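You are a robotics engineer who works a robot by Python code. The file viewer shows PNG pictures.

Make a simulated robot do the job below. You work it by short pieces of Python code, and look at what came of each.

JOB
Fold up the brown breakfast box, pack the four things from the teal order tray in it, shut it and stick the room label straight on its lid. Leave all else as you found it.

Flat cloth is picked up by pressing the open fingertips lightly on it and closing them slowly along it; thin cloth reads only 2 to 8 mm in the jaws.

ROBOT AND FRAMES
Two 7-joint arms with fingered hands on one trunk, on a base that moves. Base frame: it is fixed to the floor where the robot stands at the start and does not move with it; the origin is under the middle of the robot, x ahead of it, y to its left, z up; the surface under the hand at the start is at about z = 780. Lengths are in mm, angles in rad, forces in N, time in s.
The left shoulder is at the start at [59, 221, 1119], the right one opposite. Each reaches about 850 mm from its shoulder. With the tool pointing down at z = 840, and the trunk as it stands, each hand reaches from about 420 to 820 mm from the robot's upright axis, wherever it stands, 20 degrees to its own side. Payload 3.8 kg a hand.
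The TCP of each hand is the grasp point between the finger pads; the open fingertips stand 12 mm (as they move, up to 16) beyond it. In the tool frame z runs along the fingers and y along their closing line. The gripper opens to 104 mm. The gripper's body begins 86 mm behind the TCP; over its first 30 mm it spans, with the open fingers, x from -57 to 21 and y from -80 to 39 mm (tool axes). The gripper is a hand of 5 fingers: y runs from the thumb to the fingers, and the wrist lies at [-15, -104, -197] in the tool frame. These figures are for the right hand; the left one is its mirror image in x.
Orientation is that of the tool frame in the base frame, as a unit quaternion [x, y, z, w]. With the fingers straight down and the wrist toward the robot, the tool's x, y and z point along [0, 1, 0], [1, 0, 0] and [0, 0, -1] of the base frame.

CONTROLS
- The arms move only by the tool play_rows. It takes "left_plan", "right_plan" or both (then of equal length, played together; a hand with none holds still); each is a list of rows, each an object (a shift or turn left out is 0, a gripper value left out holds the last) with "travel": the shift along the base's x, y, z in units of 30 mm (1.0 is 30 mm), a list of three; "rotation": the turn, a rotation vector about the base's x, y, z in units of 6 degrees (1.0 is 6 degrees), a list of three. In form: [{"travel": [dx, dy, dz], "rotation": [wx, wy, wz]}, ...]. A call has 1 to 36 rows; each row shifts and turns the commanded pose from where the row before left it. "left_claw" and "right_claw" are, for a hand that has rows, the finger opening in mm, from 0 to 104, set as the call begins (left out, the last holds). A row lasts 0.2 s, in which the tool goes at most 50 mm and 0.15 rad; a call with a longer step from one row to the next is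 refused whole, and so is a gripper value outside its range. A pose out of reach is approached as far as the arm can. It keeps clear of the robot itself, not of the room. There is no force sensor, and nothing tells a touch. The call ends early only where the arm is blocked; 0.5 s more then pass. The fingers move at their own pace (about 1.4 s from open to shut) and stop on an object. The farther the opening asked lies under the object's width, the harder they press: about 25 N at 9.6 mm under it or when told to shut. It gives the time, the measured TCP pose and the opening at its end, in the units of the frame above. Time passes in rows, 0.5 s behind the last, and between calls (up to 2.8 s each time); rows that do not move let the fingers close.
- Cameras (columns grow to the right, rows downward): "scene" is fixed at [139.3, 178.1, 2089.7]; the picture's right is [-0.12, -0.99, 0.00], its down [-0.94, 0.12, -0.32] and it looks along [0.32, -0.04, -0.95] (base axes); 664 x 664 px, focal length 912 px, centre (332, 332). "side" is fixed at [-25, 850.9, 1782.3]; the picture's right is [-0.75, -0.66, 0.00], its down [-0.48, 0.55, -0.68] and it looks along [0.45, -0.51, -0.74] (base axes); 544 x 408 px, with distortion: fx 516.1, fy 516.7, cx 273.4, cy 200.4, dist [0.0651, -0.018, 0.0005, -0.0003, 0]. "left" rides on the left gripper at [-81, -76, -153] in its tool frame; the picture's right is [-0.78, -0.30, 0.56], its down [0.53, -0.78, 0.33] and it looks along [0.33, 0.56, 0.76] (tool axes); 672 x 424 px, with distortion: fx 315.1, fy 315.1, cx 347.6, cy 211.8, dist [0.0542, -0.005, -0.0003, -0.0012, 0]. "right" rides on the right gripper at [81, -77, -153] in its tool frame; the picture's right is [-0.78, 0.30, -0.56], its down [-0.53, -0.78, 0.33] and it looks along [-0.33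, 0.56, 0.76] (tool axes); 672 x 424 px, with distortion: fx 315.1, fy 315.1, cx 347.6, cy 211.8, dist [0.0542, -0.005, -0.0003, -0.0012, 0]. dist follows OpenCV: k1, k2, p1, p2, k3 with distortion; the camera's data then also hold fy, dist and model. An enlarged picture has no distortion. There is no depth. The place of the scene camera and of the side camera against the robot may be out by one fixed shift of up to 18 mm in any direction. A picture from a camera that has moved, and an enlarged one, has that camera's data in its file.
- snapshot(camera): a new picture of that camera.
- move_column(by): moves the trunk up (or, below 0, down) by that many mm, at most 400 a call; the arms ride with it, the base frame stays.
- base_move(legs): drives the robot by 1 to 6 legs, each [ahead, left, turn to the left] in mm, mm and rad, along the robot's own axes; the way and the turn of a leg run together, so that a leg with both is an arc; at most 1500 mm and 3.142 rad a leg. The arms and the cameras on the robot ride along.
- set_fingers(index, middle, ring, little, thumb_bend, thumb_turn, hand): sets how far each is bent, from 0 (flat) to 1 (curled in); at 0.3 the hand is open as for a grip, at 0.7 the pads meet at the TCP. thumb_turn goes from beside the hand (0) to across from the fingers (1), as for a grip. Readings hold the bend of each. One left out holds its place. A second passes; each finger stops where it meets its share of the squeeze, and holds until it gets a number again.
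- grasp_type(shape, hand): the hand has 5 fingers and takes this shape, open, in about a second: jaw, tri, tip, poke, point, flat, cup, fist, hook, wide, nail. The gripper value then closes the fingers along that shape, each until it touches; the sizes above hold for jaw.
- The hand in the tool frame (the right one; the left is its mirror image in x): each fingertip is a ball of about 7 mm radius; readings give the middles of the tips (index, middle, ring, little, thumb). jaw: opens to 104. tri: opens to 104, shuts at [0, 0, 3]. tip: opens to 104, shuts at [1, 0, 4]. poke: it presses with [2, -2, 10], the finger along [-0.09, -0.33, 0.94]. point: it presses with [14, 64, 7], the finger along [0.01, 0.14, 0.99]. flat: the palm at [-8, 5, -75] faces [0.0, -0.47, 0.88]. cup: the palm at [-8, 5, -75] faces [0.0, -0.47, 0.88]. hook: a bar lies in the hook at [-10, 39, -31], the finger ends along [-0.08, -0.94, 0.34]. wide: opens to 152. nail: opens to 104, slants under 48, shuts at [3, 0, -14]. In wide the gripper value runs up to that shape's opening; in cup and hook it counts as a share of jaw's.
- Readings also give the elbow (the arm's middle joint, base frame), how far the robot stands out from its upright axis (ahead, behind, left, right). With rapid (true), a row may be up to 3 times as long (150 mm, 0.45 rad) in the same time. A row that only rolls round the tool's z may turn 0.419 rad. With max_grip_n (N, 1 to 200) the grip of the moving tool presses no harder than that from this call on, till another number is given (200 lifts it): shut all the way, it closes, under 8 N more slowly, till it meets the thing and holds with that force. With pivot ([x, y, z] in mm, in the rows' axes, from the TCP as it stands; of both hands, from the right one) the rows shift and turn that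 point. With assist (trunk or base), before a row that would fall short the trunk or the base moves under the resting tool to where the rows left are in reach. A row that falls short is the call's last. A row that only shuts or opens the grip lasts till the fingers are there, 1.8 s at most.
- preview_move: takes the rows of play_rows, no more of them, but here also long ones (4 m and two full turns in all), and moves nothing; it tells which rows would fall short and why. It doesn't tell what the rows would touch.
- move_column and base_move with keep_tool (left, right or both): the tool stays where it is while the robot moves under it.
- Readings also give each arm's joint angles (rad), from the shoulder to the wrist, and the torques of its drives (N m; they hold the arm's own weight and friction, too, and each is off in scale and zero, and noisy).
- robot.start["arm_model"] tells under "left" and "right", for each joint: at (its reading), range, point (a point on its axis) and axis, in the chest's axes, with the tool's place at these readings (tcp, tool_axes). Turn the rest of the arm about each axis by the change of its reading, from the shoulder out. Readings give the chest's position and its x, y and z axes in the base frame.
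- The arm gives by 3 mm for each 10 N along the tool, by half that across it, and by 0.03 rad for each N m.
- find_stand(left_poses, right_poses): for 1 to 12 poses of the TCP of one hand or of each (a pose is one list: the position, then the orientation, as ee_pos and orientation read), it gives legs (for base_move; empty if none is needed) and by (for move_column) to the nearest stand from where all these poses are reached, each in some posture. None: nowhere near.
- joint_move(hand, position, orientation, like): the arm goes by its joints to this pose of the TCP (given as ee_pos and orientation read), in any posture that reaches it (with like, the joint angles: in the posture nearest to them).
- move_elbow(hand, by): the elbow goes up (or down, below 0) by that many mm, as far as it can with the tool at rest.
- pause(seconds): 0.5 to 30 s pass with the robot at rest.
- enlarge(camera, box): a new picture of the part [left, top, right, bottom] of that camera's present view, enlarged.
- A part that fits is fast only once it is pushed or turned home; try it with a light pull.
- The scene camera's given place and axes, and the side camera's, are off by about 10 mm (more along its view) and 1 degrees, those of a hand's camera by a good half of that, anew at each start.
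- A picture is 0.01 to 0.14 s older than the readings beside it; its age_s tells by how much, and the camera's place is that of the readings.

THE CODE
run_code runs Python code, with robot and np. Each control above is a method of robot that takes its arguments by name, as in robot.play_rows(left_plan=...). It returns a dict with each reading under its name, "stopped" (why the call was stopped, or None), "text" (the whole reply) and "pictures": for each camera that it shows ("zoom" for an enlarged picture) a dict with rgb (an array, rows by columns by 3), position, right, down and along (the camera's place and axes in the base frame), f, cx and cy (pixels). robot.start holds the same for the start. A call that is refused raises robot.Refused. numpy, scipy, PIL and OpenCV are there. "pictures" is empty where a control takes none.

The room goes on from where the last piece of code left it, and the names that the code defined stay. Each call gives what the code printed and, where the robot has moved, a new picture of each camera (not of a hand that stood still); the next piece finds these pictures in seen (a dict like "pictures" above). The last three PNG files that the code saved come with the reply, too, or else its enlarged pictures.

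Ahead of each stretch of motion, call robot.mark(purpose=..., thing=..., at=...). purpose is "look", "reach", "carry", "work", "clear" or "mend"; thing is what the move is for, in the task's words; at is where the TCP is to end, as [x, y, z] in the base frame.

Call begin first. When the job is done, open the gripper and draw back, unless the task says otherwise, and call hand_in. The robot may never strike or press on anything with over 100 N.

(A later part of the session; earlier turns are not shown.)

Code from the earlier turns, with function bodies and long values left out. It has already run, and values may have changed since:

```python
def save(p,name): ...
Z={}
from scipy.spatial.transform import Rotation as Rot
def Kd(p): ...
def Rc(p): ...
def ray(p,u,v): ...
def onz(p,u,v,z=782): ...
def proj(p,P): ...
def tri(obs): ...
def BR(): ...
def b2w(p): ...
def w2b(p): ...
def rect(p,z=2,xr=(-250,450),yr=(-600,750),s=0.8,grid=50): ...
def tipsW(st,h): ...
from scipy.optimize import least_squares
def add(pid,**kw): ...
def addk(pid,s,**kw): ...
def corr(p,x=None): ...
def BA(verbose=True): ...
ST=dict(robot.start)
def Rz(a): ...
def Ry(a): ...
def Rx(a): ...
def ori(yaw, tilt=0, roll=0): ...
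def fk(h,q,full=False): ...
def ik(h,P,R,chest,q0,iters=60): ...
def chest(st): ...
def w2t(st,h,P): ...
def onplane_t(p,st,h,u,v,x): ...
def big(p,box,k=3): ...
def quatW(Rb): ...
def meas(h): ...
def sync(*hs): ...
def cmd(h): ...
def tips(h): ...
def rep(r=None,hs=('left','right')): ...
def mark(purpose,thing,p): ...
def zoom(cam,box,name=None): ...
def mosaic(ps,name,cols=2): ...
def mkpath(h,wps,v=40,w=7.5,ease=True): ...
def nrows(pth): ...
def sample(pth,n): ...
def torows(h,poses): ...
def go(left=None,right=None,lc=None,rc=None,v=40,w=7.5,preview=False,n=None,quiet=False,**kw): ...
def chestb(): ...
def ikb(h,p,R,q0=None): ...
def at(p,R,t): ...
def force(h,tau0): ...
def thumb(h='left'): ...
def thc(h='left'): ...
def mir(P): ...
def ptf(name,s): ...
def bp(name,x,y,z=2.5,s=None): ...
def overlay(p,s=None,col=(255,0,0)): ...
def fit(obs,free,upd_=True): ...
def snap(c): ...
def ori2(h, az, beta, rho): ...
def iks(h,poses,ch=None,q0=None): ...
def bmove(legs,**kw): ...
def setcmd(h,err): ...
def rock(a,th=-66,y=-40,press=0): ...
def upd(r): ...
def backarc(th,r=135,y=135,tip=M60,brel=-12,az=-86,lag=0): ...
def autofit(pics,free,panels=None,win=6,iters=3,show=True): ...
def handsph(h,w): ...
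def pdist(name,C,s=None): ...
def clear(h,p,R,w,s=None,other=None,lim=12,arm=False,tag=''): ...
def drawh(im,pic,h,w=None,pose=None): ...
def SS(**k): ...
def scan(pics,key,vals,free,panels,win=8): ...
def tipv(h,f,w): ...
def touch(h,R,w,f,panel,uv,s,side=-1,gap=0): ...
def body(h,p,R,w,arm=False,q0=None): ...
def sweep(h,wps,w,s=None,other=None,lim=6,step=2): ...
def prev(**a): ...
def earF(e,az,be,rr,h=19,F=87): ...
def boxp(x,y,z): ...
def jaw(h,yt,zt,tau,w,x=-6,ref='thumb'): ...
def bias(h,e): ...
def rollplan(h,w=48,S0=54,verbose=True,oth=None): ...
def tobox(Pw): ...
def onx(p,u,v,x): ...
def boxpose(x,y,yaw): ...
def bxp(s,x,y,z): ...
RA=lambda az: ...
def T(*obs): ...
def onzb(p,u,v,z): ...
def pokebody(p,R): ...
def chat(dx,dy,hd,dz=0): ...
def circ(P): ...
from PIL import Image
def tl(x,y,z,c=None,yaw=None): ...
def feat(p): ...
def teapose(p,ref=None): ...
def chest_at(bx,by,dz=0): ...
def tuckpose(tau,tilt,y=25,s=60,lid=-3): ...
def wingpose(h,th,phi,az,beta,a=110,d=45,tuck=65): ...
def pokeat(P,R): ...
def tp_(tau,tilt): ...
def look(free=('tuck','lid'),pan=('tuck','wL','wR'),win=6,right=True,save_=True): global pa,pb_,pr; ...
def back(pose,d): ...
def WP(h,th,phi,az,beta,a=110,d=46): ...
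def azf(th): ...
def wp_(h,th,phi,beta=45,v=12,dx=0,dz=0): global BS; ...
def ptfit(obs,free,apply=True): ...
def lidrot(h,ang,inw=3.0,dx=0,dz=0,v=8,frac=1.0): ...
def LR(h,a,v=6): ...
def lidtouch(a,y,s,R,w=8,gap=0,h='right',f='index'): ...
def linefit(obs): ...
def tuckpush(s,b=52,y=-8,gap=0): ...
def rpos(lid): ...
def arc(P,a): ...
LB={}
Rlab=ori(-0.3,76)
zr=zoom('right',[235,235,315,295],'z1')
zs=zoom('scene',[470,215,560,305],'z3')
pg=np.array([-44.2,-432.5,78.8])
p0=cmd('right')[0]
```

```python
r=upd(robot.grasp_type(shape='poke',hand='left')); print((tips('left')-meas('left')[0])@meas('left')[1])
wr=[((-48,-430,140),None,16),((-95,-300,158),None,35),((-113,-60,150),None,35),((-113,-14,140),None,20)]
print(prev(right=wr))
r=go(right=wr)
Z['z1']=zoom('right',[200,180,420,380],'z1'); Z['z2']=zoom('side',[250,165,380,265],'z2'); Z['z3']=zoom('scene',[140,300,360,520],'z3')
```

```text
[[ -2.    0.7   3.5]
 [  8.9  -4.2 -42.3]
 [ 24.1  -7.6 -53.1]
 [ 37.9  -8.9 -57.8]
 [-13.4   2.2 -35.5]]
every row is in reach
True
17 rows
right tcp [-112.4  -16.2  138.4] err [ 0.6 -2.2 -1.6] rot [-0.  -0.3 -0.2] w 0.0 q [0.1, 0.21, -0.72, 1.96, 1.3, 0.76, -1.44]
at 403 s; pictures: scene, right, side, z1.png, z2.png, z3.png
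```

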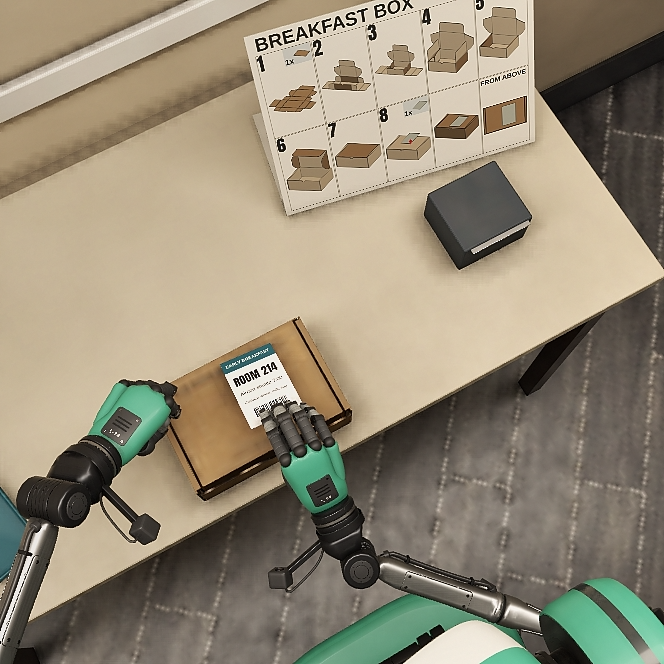

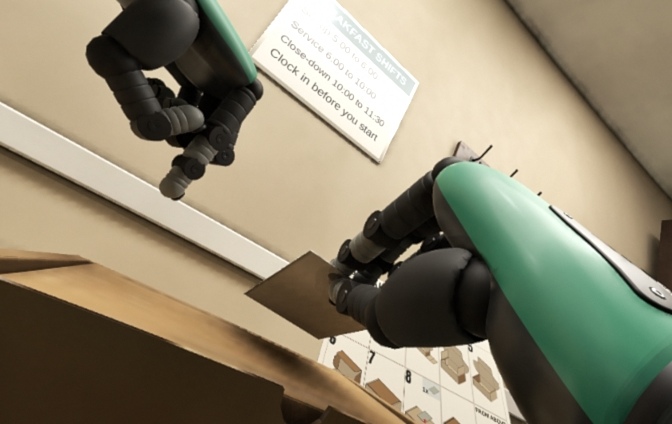

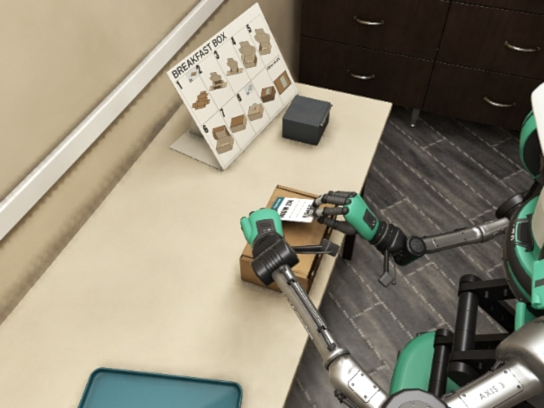

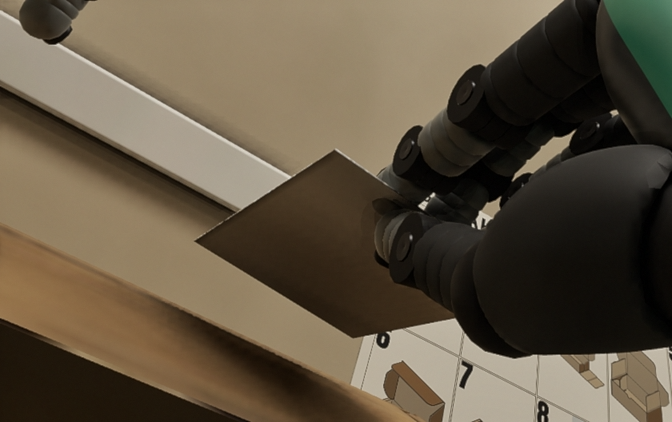

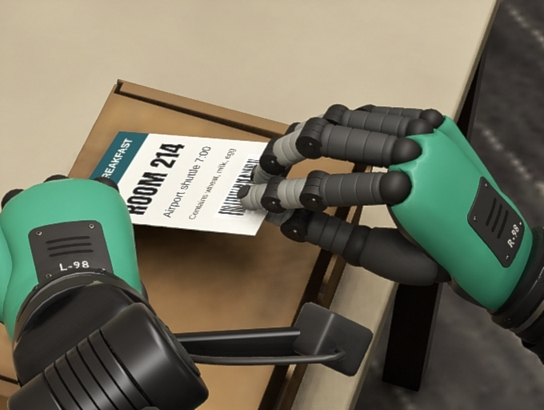

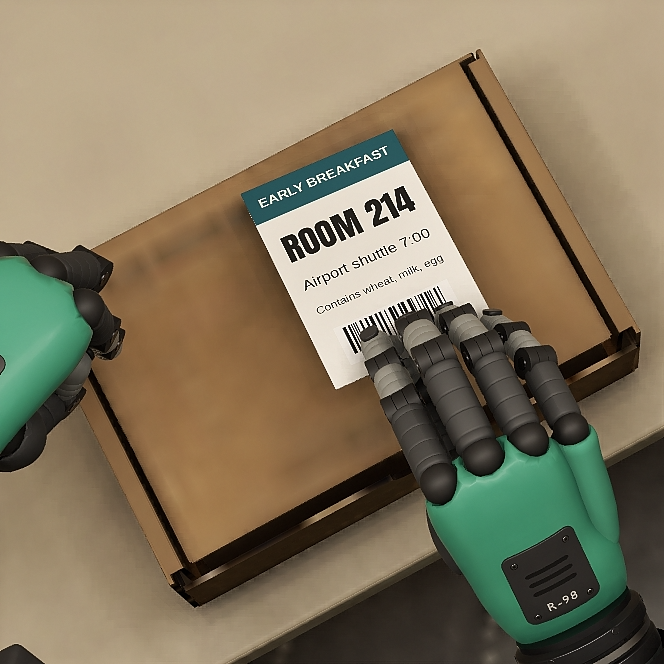

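```python
LC=dict(FL=(57.1,37.6,0),FR=(57.1,-37.6,0),NR=(-57.1,-37.6,0),NL=(-57.1,37.6,0))
def labfit(obs,x0=None):
    qs={id(o[0]):corr(o[0]) for o in obs}
    def res(x):
        R=Rot.from_euler('ZYX',x[3:],degrees=True).as_matrix(); out=[]
        for p,u,v,n in obs:
            q=qs[id(p)]; P=b2w(R@np.array(LC[n],float)+x[:3]); out+=list((proj(q,P[None])[0]-[u,v])*np.linalg.norm(P-q['position'])/q['f'])
        return np.array(out)
    so=least_squares(res,np.array([-66,-22,125,0,15,0.]) if x0 is None else x0); R=Rot.from_euler('ZYX',so.x[3:],degrees=True).as_matrix()
    print('centre',so.x[:3],'ypr',so.x[3:],'res',so.fun); print({n:(R@np.array(c,float)+so.x[:3]).round(1).tolist() for n,c in LC.items()}); return so.x[:3],R
z1,z2,z3=Z['z1'],Z['z2'],Z['z3']
Lp,LR_=labfit([(z1,194,241,'FL'),(z1,335,149,'NL'),(z1,355,338,'FR'),(z2,118,131,'FR'),(z2,256,235,'NL'),(z3,241,194,'FL'),(z3,393,129,'FR'),(z3,335,389,'NL')])
print(w2b(T((z3,459,62),(z2,118,93))[0]))
cs=[onzb(z3,459,62,85.5),onzb(z3,612,335,79),onzb(z3,190,562,79)]; print(cs)
print('lid yaw',np.degrees(np.arctan2(*(cs[0]-cs[1])[[1,0]])),np.degrees(np.arctan2(*(cs[2]-cs[1])[[1,0]]))-90)
Z['z4']=zoom('left',[330,40,640,424],'z4')
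```

```text
centre [-64.  -26.1 123.2] ypr [-2.1 17.1  4.2] res [ 0.5  0.3  0.  -0.4 -0.9 -0.6  0.2  0.1 -0.7  0.3  0.5 -0.2 -0.   0.1  0.7  0.3]
{'FL': [-7.3, 9.3, 109.0], 'FR': [-11.7, -65.5, 103.8], 'NR': [-120.7, -61.6, 137.4], 'NL': [-116.4, 13.3, 142.7]}
[   5.9 -109.3   87.6]
[array([   8.2, -109.5,   85.5]), array([-140.4, -110.1,   79. ]), array([-140.3,  106.1,   79. ])]
lid yaw 0.20329304183260274 -0.01697950098890999
at 403 s; pictures: z4.png
```

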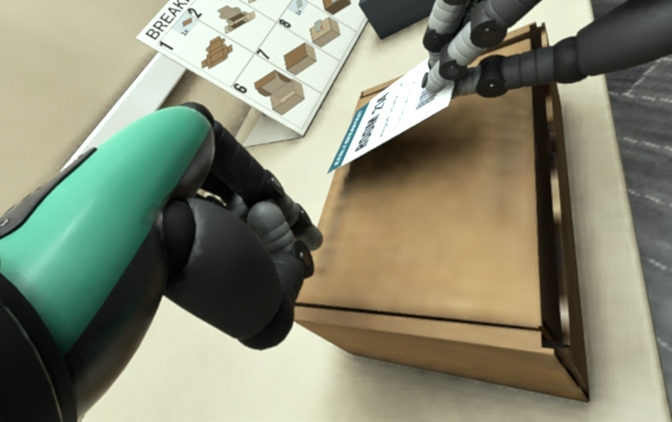

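```python
pm,Rm=meas('right'); pc,Rc=cmd('right')
Rt=Rot.from_euler('ZYX',[0.1,16.5,0],degrees=True).as_matrix(); D=Rt@LR_.T
fe=Lp+LR_@[57.1,0,0]; fe_t=np.array([-9.5,-22,86.5])
pt=fe_t+D@(pm-fe)+(pc-pm)*[1,1,0.7]; Rn=D@Rc; print(pt,Rot.from_matrix(D).as_rotvec(degrees=True))
PKL=np.array([-2.0,0.7,3.5]); Rpk=ori(-60,20)
pin=np.array([-15.0,-22,85.3+2+7.3])
pl_=at(pin+[0,0,13],Rpk,PKL)
clear('right',pt,Rn,0,None,lim=25)
def pokebodyL(p,R):
    N,C,r_=body('left',p,R,0,True); sel=np.array([not(n.startswith(('index','middle','ring','little','thumb'))) for n in N])
    K=np.array([[-x,y,z] for x in (12,-10,-30,-46) for y,z in ((30,-70),(29,-26),(5,-22),(-40,-50))])
    return [n for n,s_ in zip(N,sel) if s_]+['knuck%d'%i for i in range(16)],np.vstack([C[sel],K@R.T+p]),np.r_[r_[sel],np.full(16,12.)]
clear('right',pt,Rn,0,None,pokebodyL(pl_-[0,0,16],Rpk))
wr=[(pt+[0,0,8],Rn,8),(pt,Rn,3)]; wl=[(pl_+[-8,45,28],Rpk),(pl_,Rpk,14)]
if prev(left=wl,right=wr):
    mark('carry','room label',pt)
    r=go(left=wl,right=wr)
    Z['z1']=zoom('right',[200,180,420,380],'z1'); Z['z2']=zoom('left',[280,120,560,400],'z2'); Z['z3']=zoom('scene',[140,300,360,520],'z3')
```

```text
[-113.9  -11.9  117.9] [-4.  -0.5  3.4]
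 right [-113.9  -11.9  117.9] ['F:thumb1 10', 'lid:thumb1 16', 'tuck:thumb1 17']
 right [-113.9  -11.9  117.9] ['F:thumb1 10']
every row is in reach
7 rows
left tcp [-13.4 -22.7 107. ] err [ 0.8 -3.3 -3.6] rot [0.  0.4 0. ] w 0.2 q [1.63, 0.56, -1.63, 1.44, 1.8, -0.47, -0.36]
right tcp [-113.   -15.   117.4] err [ 0.9 -3.1 -0.5] rot [ 0.1 -0.2  0.1] w 0.0 q [0.12, 0.29, -0.75, 1.93, 1.27, 0.75, -1.37]
at 405 s; pictures: scene, right, left, side, z1.png, z2.png, z3.png
```

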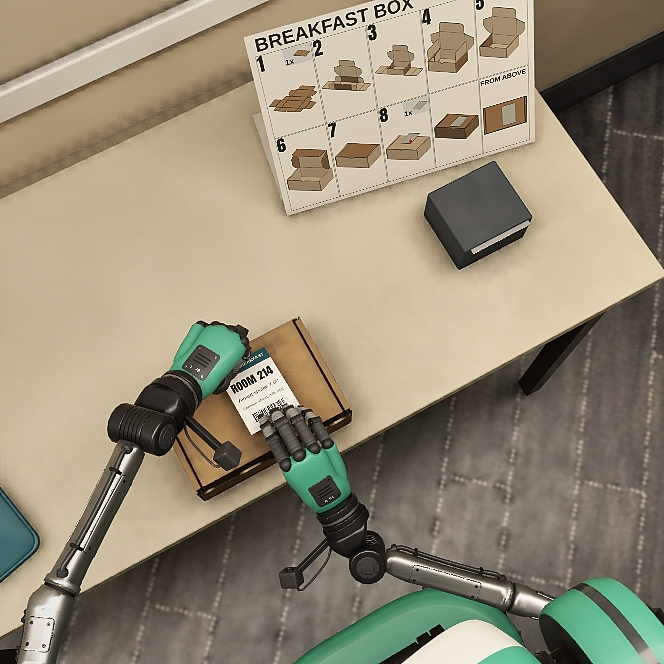

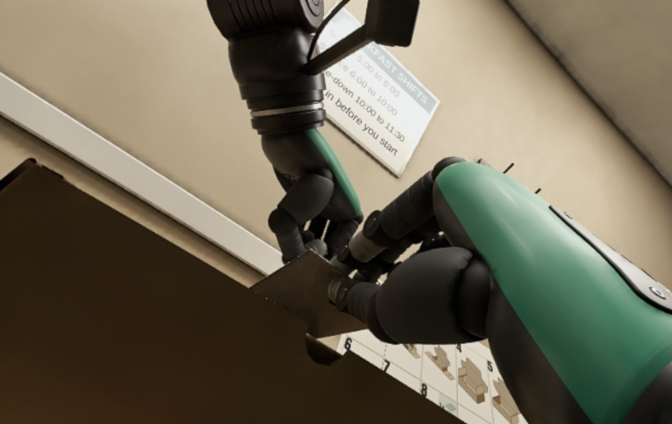

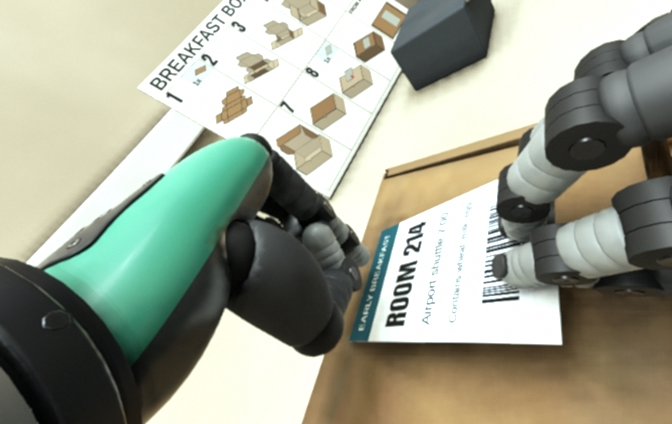

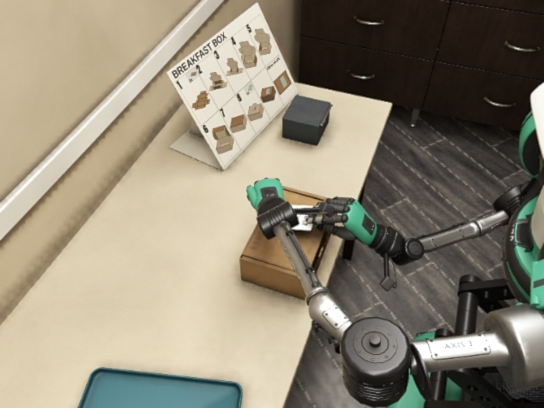

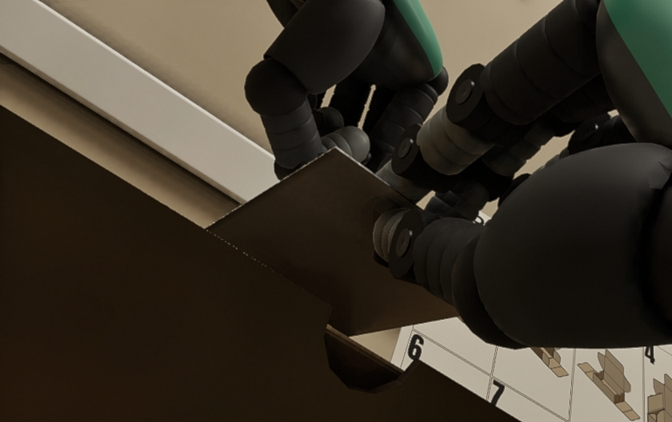

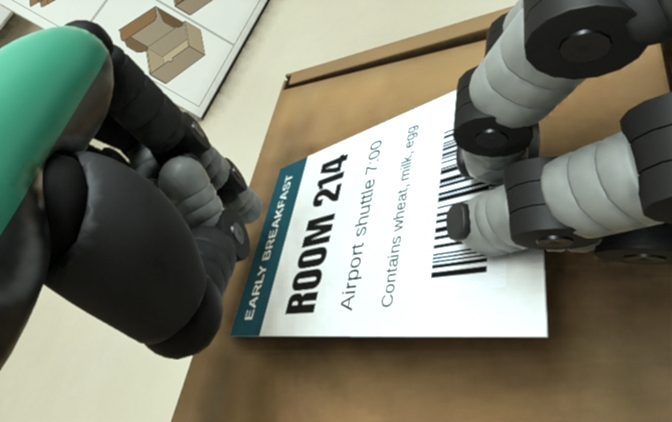

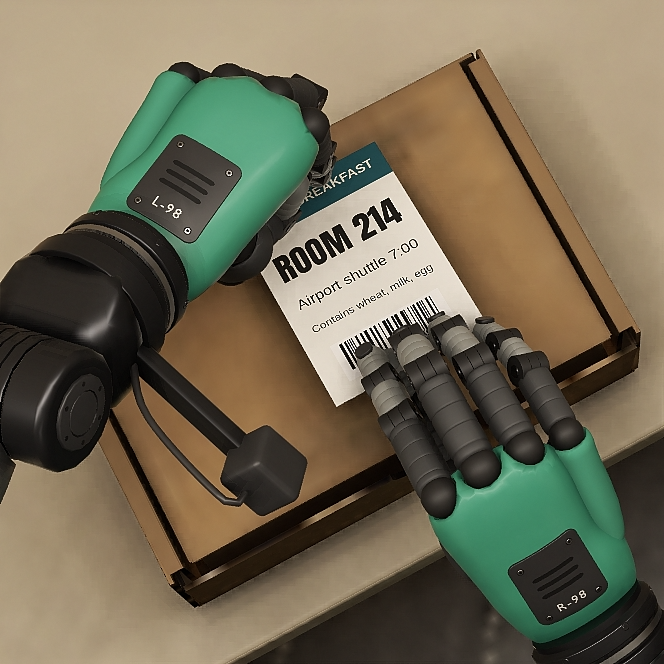

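```python
z1,z2,z3=Z['z1'],Z['z2'],Z['z3']
Lp,LR_=labfit([(z1,335,148,'NL'),(z1,351,337,'FR'),(z2,231,335,'FL'),(z2,548,337,'NL'),(z2,281,167,'FR'),(z3,375,141,'FR'),(z3,337,406,'NL')])
print(tips('left')[0]); print([onzb(z2,231,335,86),onzb(z2,281,167,86),onzb(z2,286,87,86),onzb(z2,174,420,86)])
```

```text
Traceback (most recent call last):
  File "code261", line 2, in <module>
    Lp,LR_=labfit([(z1,335,148,'NL'),(z1,351,337,'FR'),(z2,231,335,'FL'),(z2,548,337,'NL'),(z2,281,167,'FR'),(z3,375,141,'FR'),(z3,337,406,'NL')])
           ~~~~~~^^^^^^^^^^^^^^^^^^^^^^^^^^^^^^^^^^^^^^^^^^^^^^^^^^^^^^^^^^^^^^^^^^^^^^^^^^^^^^^^^^^^^^^^^^^^^^^^^^^^^^^^^^^^^^^^^^^^^^^^^^^^^^^^^
  File "code259", line 3, in labfit
    qs={id(o[0]):corr(o[0]) for o in obs}
                 ~~~~^^^^^^
  File "code10", line 47, in corr
    q=dict(p); R=Rc(p); U,_,Vt=np.linalg.svd(R); R=U@Vt
                 ~~^^^
TypeError: 'numpy.ndarray' object is not callable
at 405 s; pictures: none, as the robot has not moved
```

```python
def Rc(p): return np.array([p['right'],p['down'],p['along']],float)
Lp,LR_=labfit([(z1,335,148,'NL'),(z1,351,337,'FR'),(z2,231,335,'FL'),(z2,548,337,'NL'),(z2,281,167,'FR'),(z3,375,141,'FR'),(z3,337,406,'NL')])
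print(tips('left')[0]); print([onzb(z2,231,335,86),onzb(z2,281,167,86),onzb(z2,286,87,86),onzb(z2,174,420,86)])
```

```text
centre [-61.5 -19.4 102.8] ypr [ 0.7 16.6  0.7] res [-1.1 -0.5 -1.9 -0.4  0.9 -1.8  1.6 -1.4  0.7 -0.9 -1.  -0.5 -1.7 -0.5]
{'FL': [-7.1, 18.9, 87.0], 'FR': [-6.4, -56.3, 86.1], 'NR': [-115.9, -57.7, 118.7], 'NL': [-116.6, 17.5, 119.6]}
[-14.6 -25.9 104.3]
[array([-5.8, 20.4, 86. ]), array([ -5.8, -55.3,  86. ]), array([   7.1, -107.6,   86. ]), array([ 9.3, 52.9, 86. ])]
at 405 s; pictures: none, as the robot has not moved
```

```python
pr0=cmd('right')[0]; pl0=cmd('left')[0]
mark('work','room label',pl0+[0,3,-14])
r=go(right=[(pr0+[-2.5,-2,-0.7],None,3,1.5),(pr0+[-2.5,-2,-0.7],None,1,3)],left=[(pl0+[0,3,-5],None,5,1.5),(pl0+[0,3,-13.5],None,3,3)])
print(tips('left')[0])
Z['z2']=zoom('left',[280,120,560,400],'z2'); Z['z3']=zoom('scene',[140,300,360,520],'z3')
```

```text
6 rows
left tcp [-13.7 -18.   97.1] err [ 0.5 -1.6 -0. ] rot [-0.1  0.5  0.1] w 0.2 q [1.6, 0.57, -1.63, 1.44, 1.79, -0.46, -0.38]
right tcp [-115.3  -15.5  115.5] err [ 1.  -1.6 -1.7] rot [-0.  -0.1  0.1] w 0.0 q [0.12, 0.3, -0.75, 1.94, 1.26, 0.75, -1.36]
[-14.2 -20.8  94.8]
at 407 s; pictures: scene, right, left, side, z2.png, z3.png
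```

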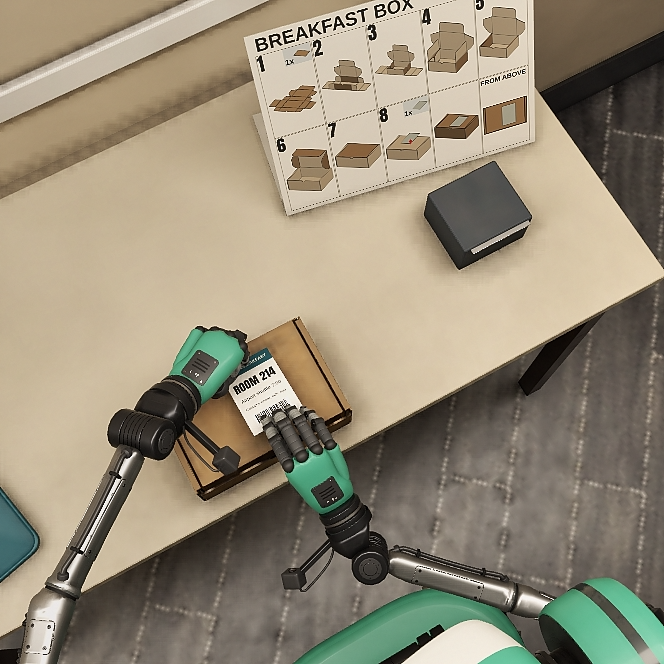

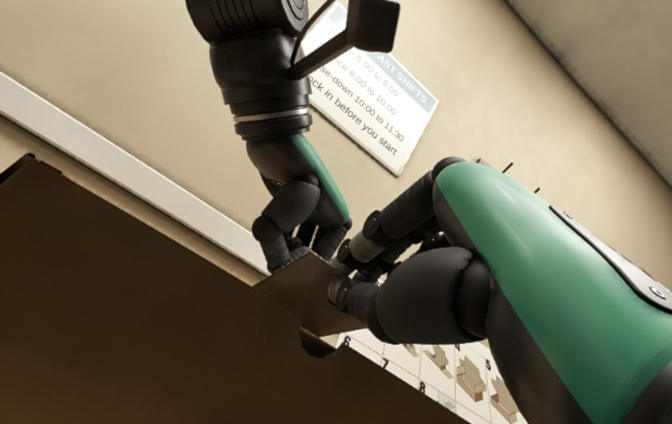

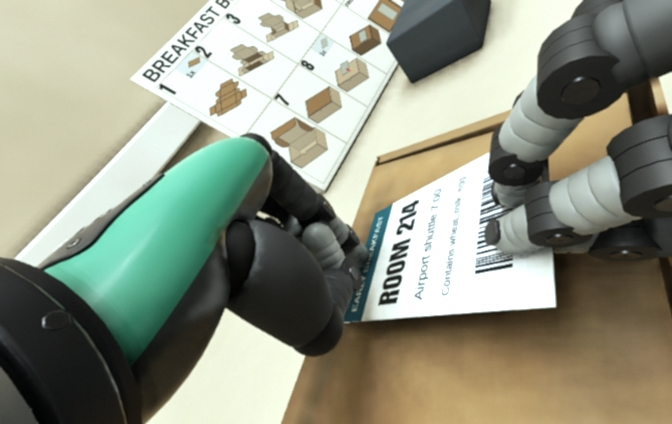

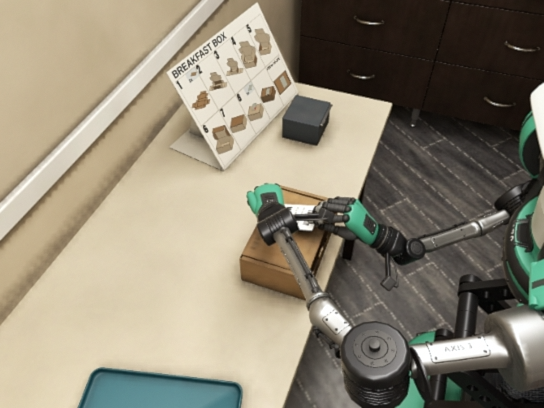

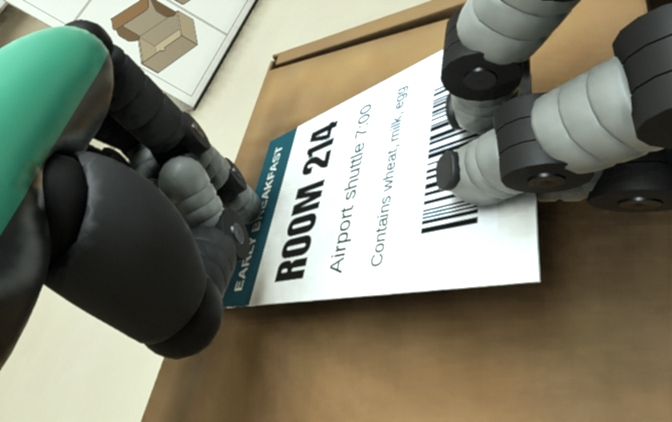

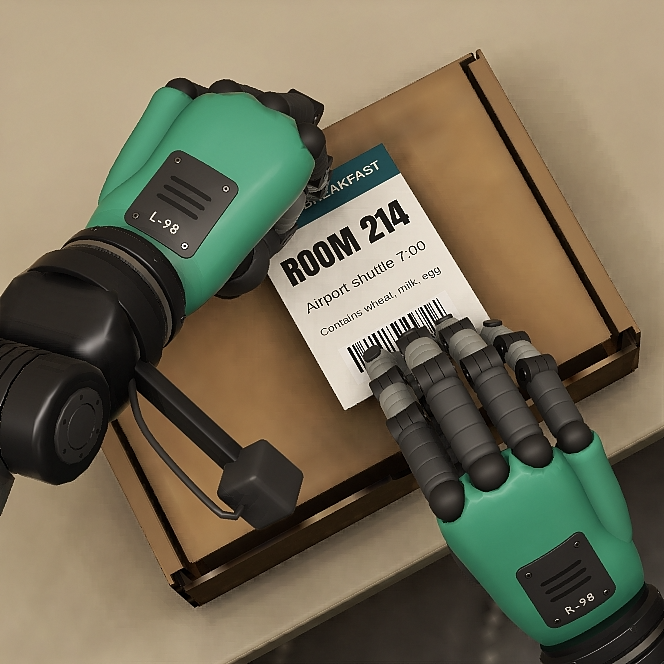

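```python
pr0=cmd('right')[0]; pl0=cmd('left')[0]
mark('clear','room label',pr0+[-45,0,14])
r=go(right=[(pr0+[0,0,1],None,1,2.5),(pr0+[-14,0,1],None,5),(pr0+[-42,0,12],None,14)],left=[(pl0+[0,0,-0.8],None,1,2.5),(pl0+[0,0,-1.8],None,1,3),(pl0+[0,0,-2],None,1,2)],rc=12,max_grip_n=200)
print(tips('left')[0])
Z['z2']=zoom('left',[280,120,600,424],'z2'); Z['z3']=zoom('scene',[140,300,360,520],'z3')
```

```text
9 rows
left tcp [-13.5 -18.   95. ] err [ 0.7 -1.6 -0.1] rot [-0.1  0.5  0.1] w 0.2 q [1.59, 0.57, -1.62, 1.44, 1.8, -0.46, -0.39]
right tcp [-158.3  -15.2  128.1] err [ 0.1 -1.4 -1.1] rot [-0.  -0.1  0.1] w 12.6 q [0.0, 0.33, -0.77, 2.07, 1.23, 0.78, -1.42]
[-14.5 -19.9  91.5]
at 410 s; pictures: scene, right, side, z2.png, z3.png
```

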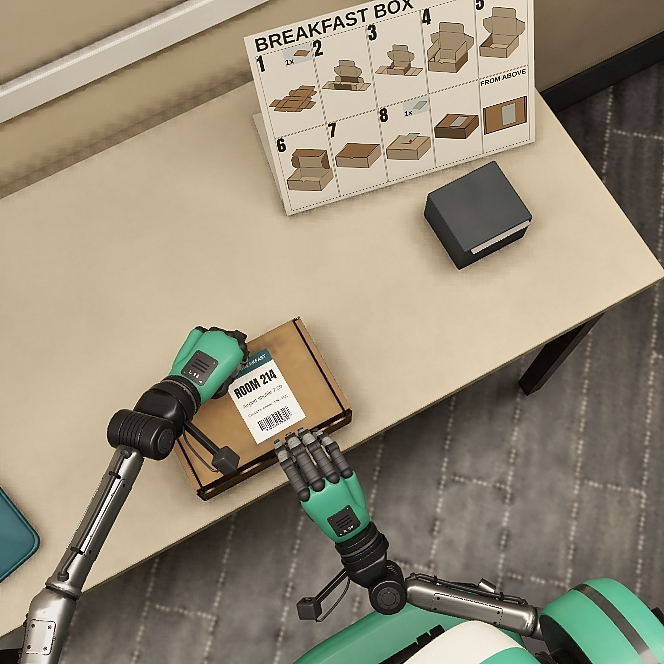

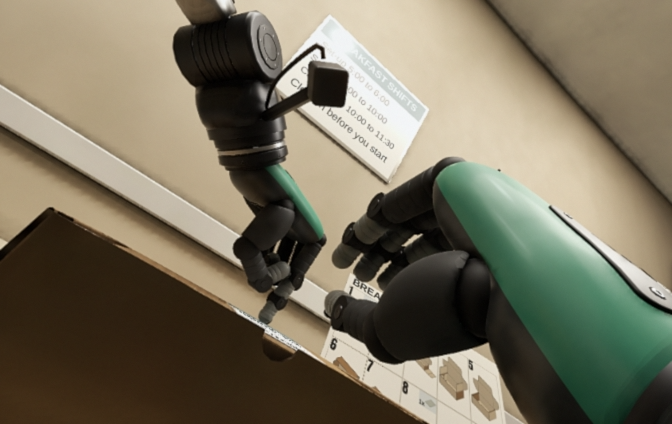

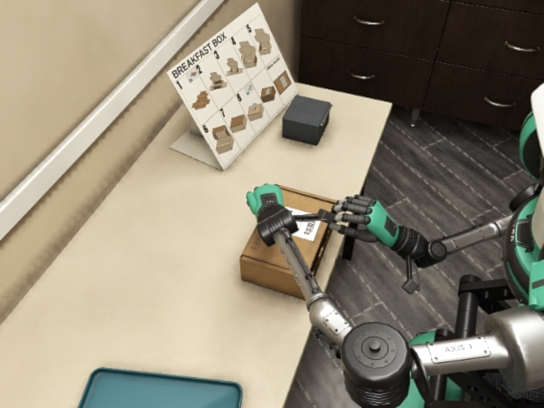

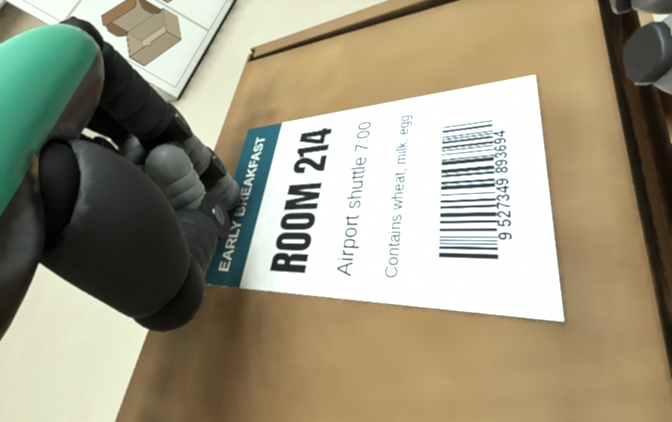

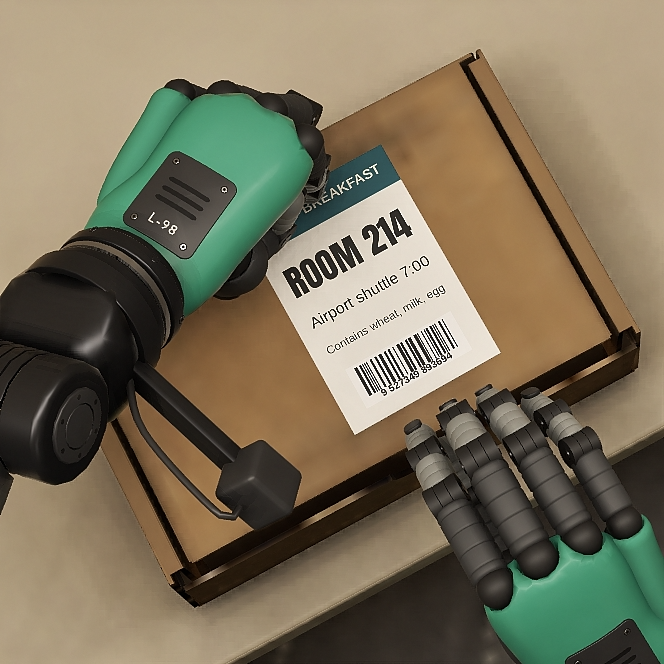

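```python
pl0=cmd('left')[0]; pr0,Rr0=cmd('right')
mark('work','room label',pl0+[-50,0,-4])
wl=[(pl0+[0,0,-2.5],None,1.5),(pl0+[0,0,-2.5],None,1,2),(pl0+[0,0,12],None,7),(pl0+[-50,0,11],None,22),(pl0+[-51,0,2],None,6),(pl0+[-51,0,-4],None,2.5),(pl0+[-51,0,-4],None,1,2)]
wr=[(pr0+[-25,-40,22],None,14),((-190,-230,175),ori(15,62),20)]
if prev(left=wl,right=wr):
    r=go(left=wl,right=wr,rc=70)
    print(tips('left')[0])
    Z['z2']=zoom('side',[225,175,365,310],'z2'); Z['z3']=zoom('scene',[140,300,360,520],'z3')
```

```text
every row is in reach
15 rows
left tcp [-65.1 -16.6  92.4] err [ 0.1 -0.2  1.3] rot [-0.2  0.2  0. ] w 0.2 q [1.66, 0.68, -1.75, 1.68, 1.57, -0.36, -0.1]
right tcp [-189.4 -232.7  173.6] err [ 0.6 -2.7 -1.4] rot [-0.  -0.2  0. ] w 69.8 q [-0.86, 0.99, 0.4, 2.5, 1.66, 0.45, -0.84]
[-66.  -18.5  88.9]
at 414 s; pictures: scene, right, left, side, z2.png, z3.png
```

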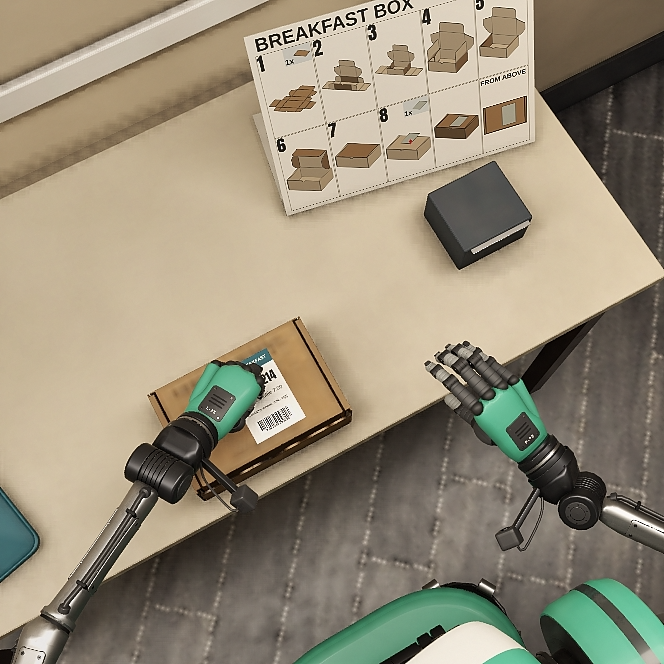

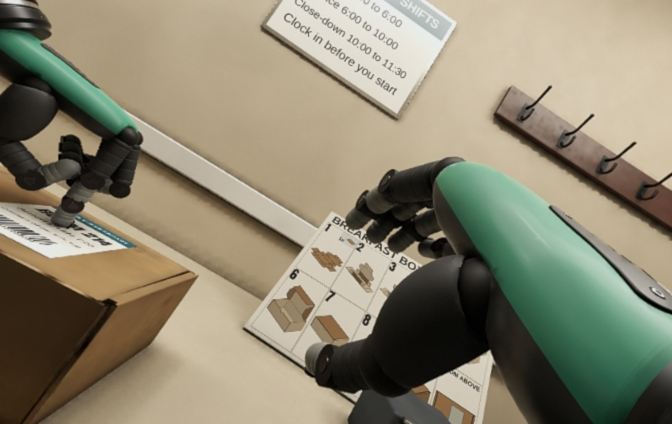

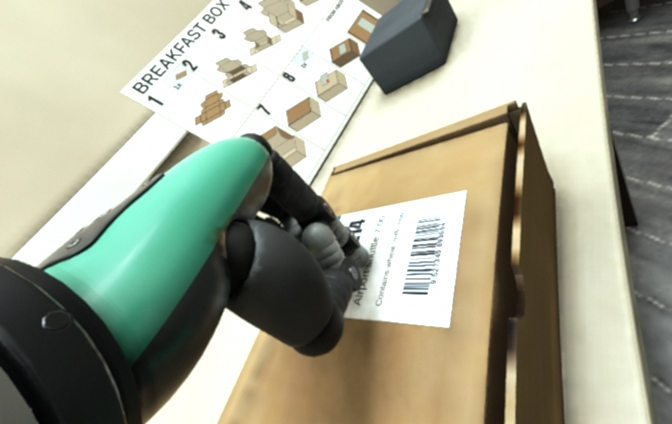

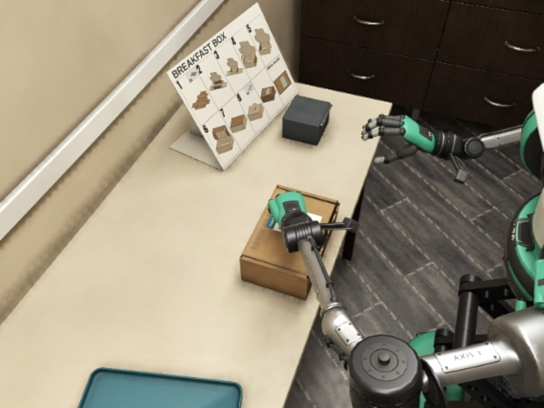

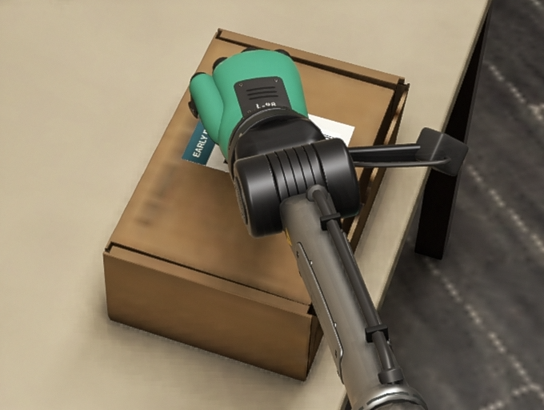

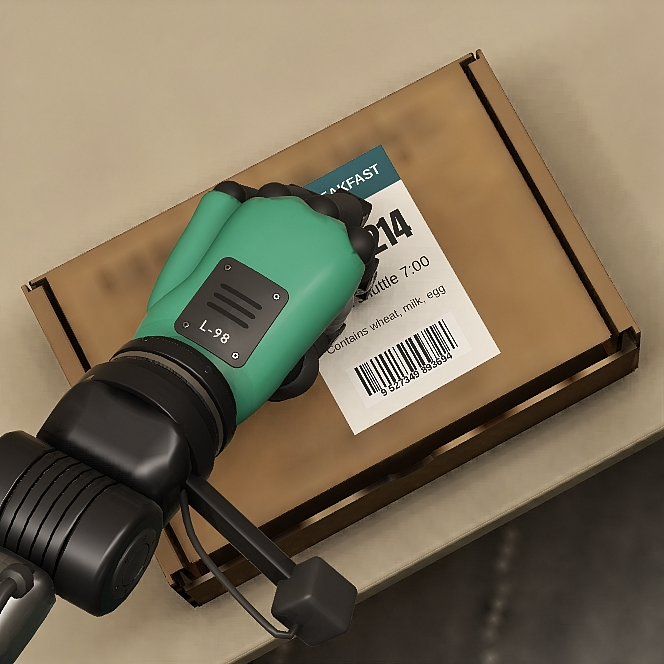

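```python
pl0=cmd('left')[0]
def dab(dx,dy,dz): return [(pl0+[dx,dy,dz+14],None,22),(pl0+[dx,dy,dz+6],None,6),(pl0+[dx,dy,dz-0.5],None,3),(pl0+[dx,dy,dz-0.5],None,1,2),(pl0+[dx,dy,dz+14],None,8)]
wl=[(pl0+[0,0,-2.5],None,1.5),(pl0+[0,0,-2.5],None,1,4),(pl0+[0,0,14],None,8)]+dab(-42,-26,-2)
r=go(left=wl,quiet=True)
wl=dab(-42,19,-2)[:4]
r=go(left=wl); print(tips('left')[0])
Z['z3']=zoom('scene',[140,300,360,520],'z3')
```

```text
9 rows
left tcp [-106.1    2.6   91.6] err [1.1 0.  3. ] rot [-0.3  0.1  0.2] w 0.2 q [1.74, 0.8, -1.86, 1.88, 1.38, -0.3, 0.13]
[-107.1    0.5   88.9]
at 420 s; pictures: scene, left, side, z3.png
```

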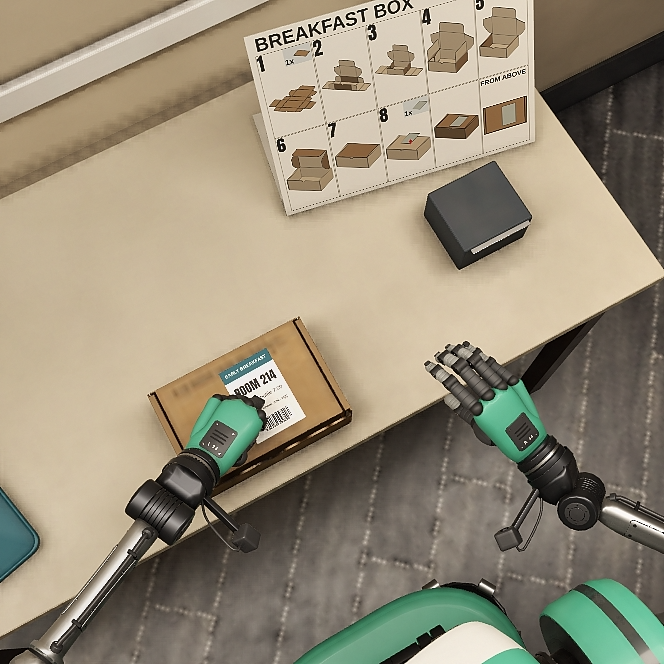

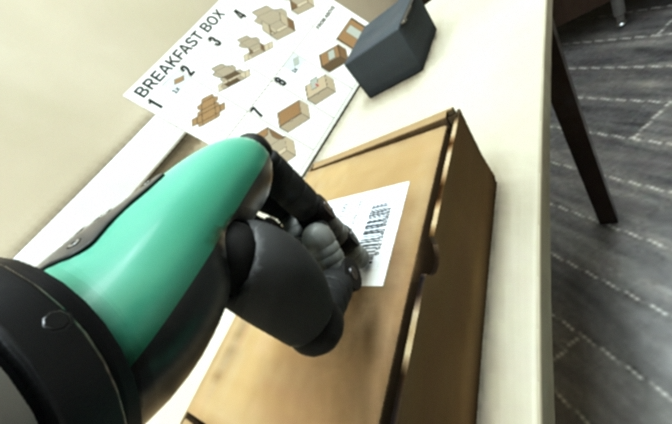

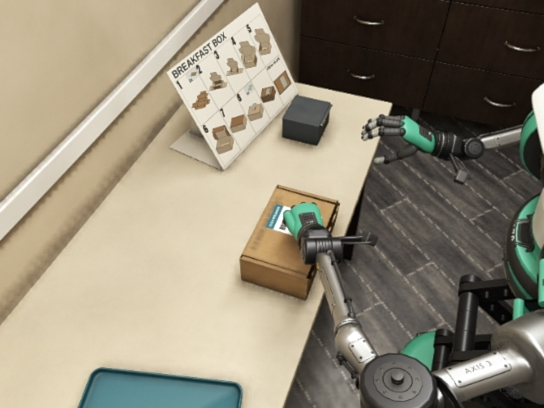

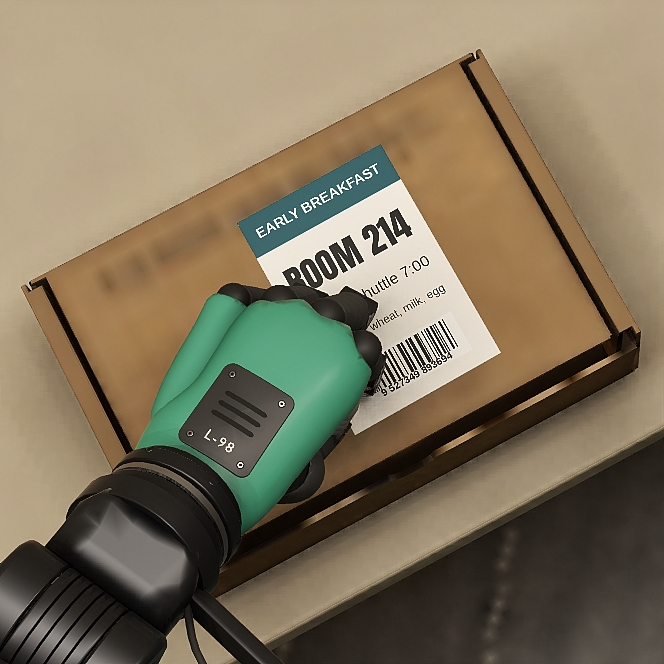

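```python
pl0=cmd('left')[0]
mark('clear','room label',(-130,235,185))
r=go(left=[(pl0+[0,0,16],None,8),(pl0+[-5,50,65],None,30),((-130,235,185),ori(-50,28))])
r=upd(robot.grasp_type(shape='jaw',hand='left')); rep(r)
Z['z3']=zoom('scene',[140,300,360,520],'z3'); Z['z2']=zoom('side',[225,175,365,310],'z2'); Z['z1']=zoom('right',[0,160,230,424],'z1')
```

```text
10 rows
left tcp [-129.4  232.2  181.7] err [ 0.6 -2.8 -3.3] rot [0.2 0.  0. ] w 0.2 q [1.66, 1.54, -1.58, 2.06, 2.26, -0.5, -0.83]
left tcp [-129.7  232.7  181.7] err [ 0.3 -2.3 -3.3] rot [ 0.   0.1 -0.1] w 97.8 q [1.66, 1.54, -1.58, 2.06, 2.26, -0.5, -0.83]
right tcp [-190.1 -232.   172.1] err [-0.1 -2.  -2.9] rot [-0.  -0.2  0. ] w 69.8 q [-0.86, 0.99, 0.4, 2.51, 1.67, 0.45, -0.84]
at 424 s; pictures: scene, left, side, z3.png, z2.png, z1.png
```

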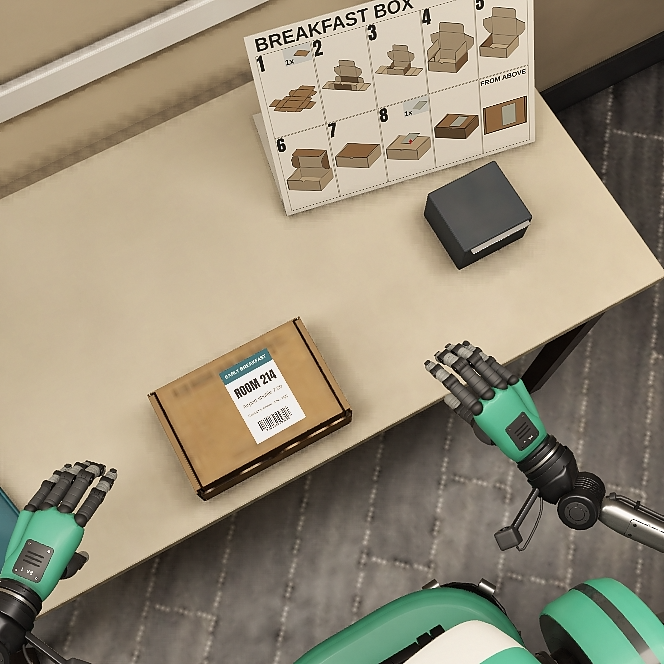

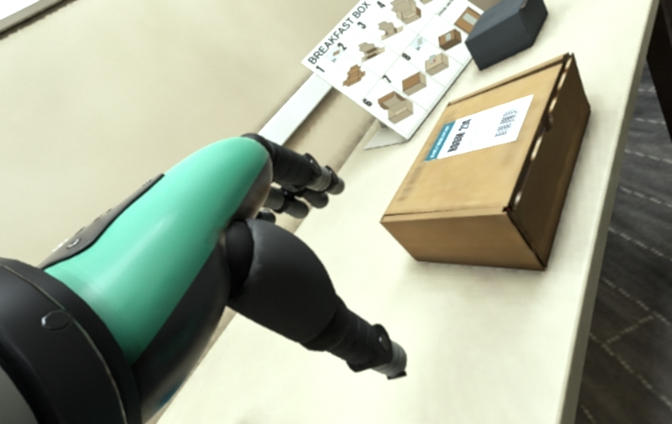

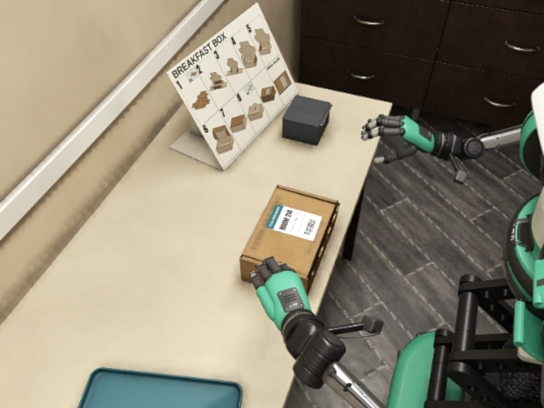

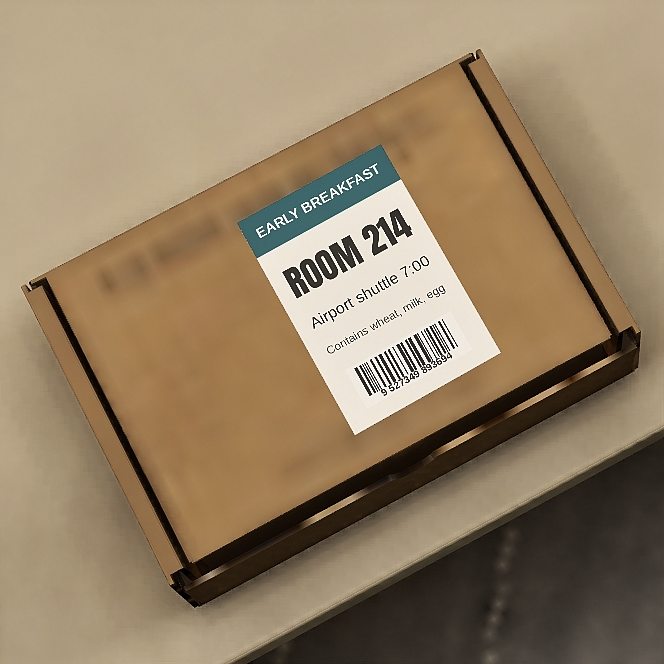

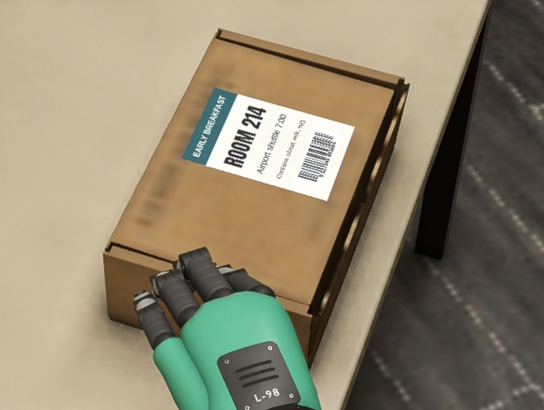

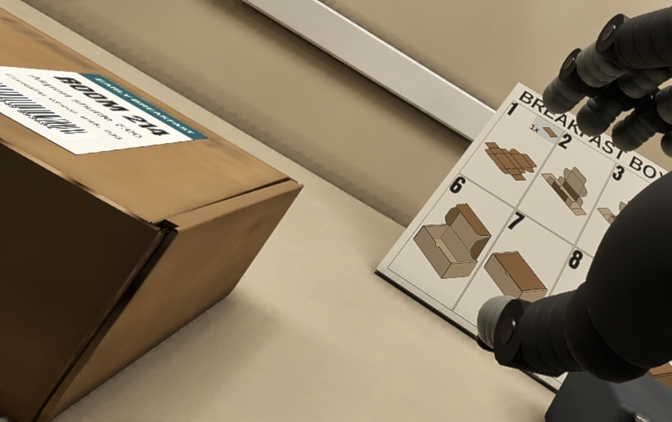

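```python
z3,z2,z1=Z['z3'],Z['z2'],Z['z1']
Lp,LR_=labfit([(z3,236,220,'FL'),(z3,383,144,'FR'),(z3,500,353,'NR'),(z3,354,435,'NL'),(z2,182,159,'FL'),(z2,215,88,'FR'),(z2,355,127,'NR'),(z2,327,201,'NL')],np.array([-66,-22,83,0,0,0.]))
cs=[onzb(z3,49,279,85.5),onzb(z3,459,62,85.5),onzb(z3,612,335,79),onzb(z3,190,562,79)]; print(np.array(cs),np.mean(cs,0))
print('lid yaw',np.degrees(np.arctan2(*(cs[1]-cs[2])[[1,0]])),np.degrees(np.arctan2(*(cs[3]-cs[2])[[1,0]]))-90)
e0=zoom('left',[480,150,560,230])
r=upd(robot.pause(seconds=6))
e1=zoom('left',[480,150,560,230])
Image.fromarray(np.hstack([e0['rgb'],e1['rgb']])).save('m.png')
Image.fromarray(np.hstack([robot.start['pictures']['side']['rgb'],snap('side')['rgb']])).save('m2.png')
Image.fromarray(np.hstack([robot.start['pictures']['scene']['rgb'],snap('scene')['rgb']])).save('m3.png')
```

```text
centre [-68.2 -21.9  85.1] ypr [ 0.7 -0.8 -0.7] res [ 1.4  0.9 -0.6  0.4 -0.1  0.8  0.3  0.1 -0.8 -0.5 -0.6 -0.3 -0.2 -0.1 -0.4 -0.3]
{'FL': [-11.5, 16.4, 85.4], 'FR': [-10.6, -58.8, 86.3], 'NR': [-124.8, -60.1, 84.7], 'NL': [-125.7, 15.1, 83.8]}
[[   6.3  105.3   85.5]
 [   8.2 -109.5   85.5]
 [-140.4 -110.1   79. ]
 [-140.3  106.1   79. ]] [-66.5  -2.   82.2]
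lid yaw 0.20329304183260274 -0.01697950098890999
at 430 s; pictures: scene, side, m.png, m2.png, m3.png
```

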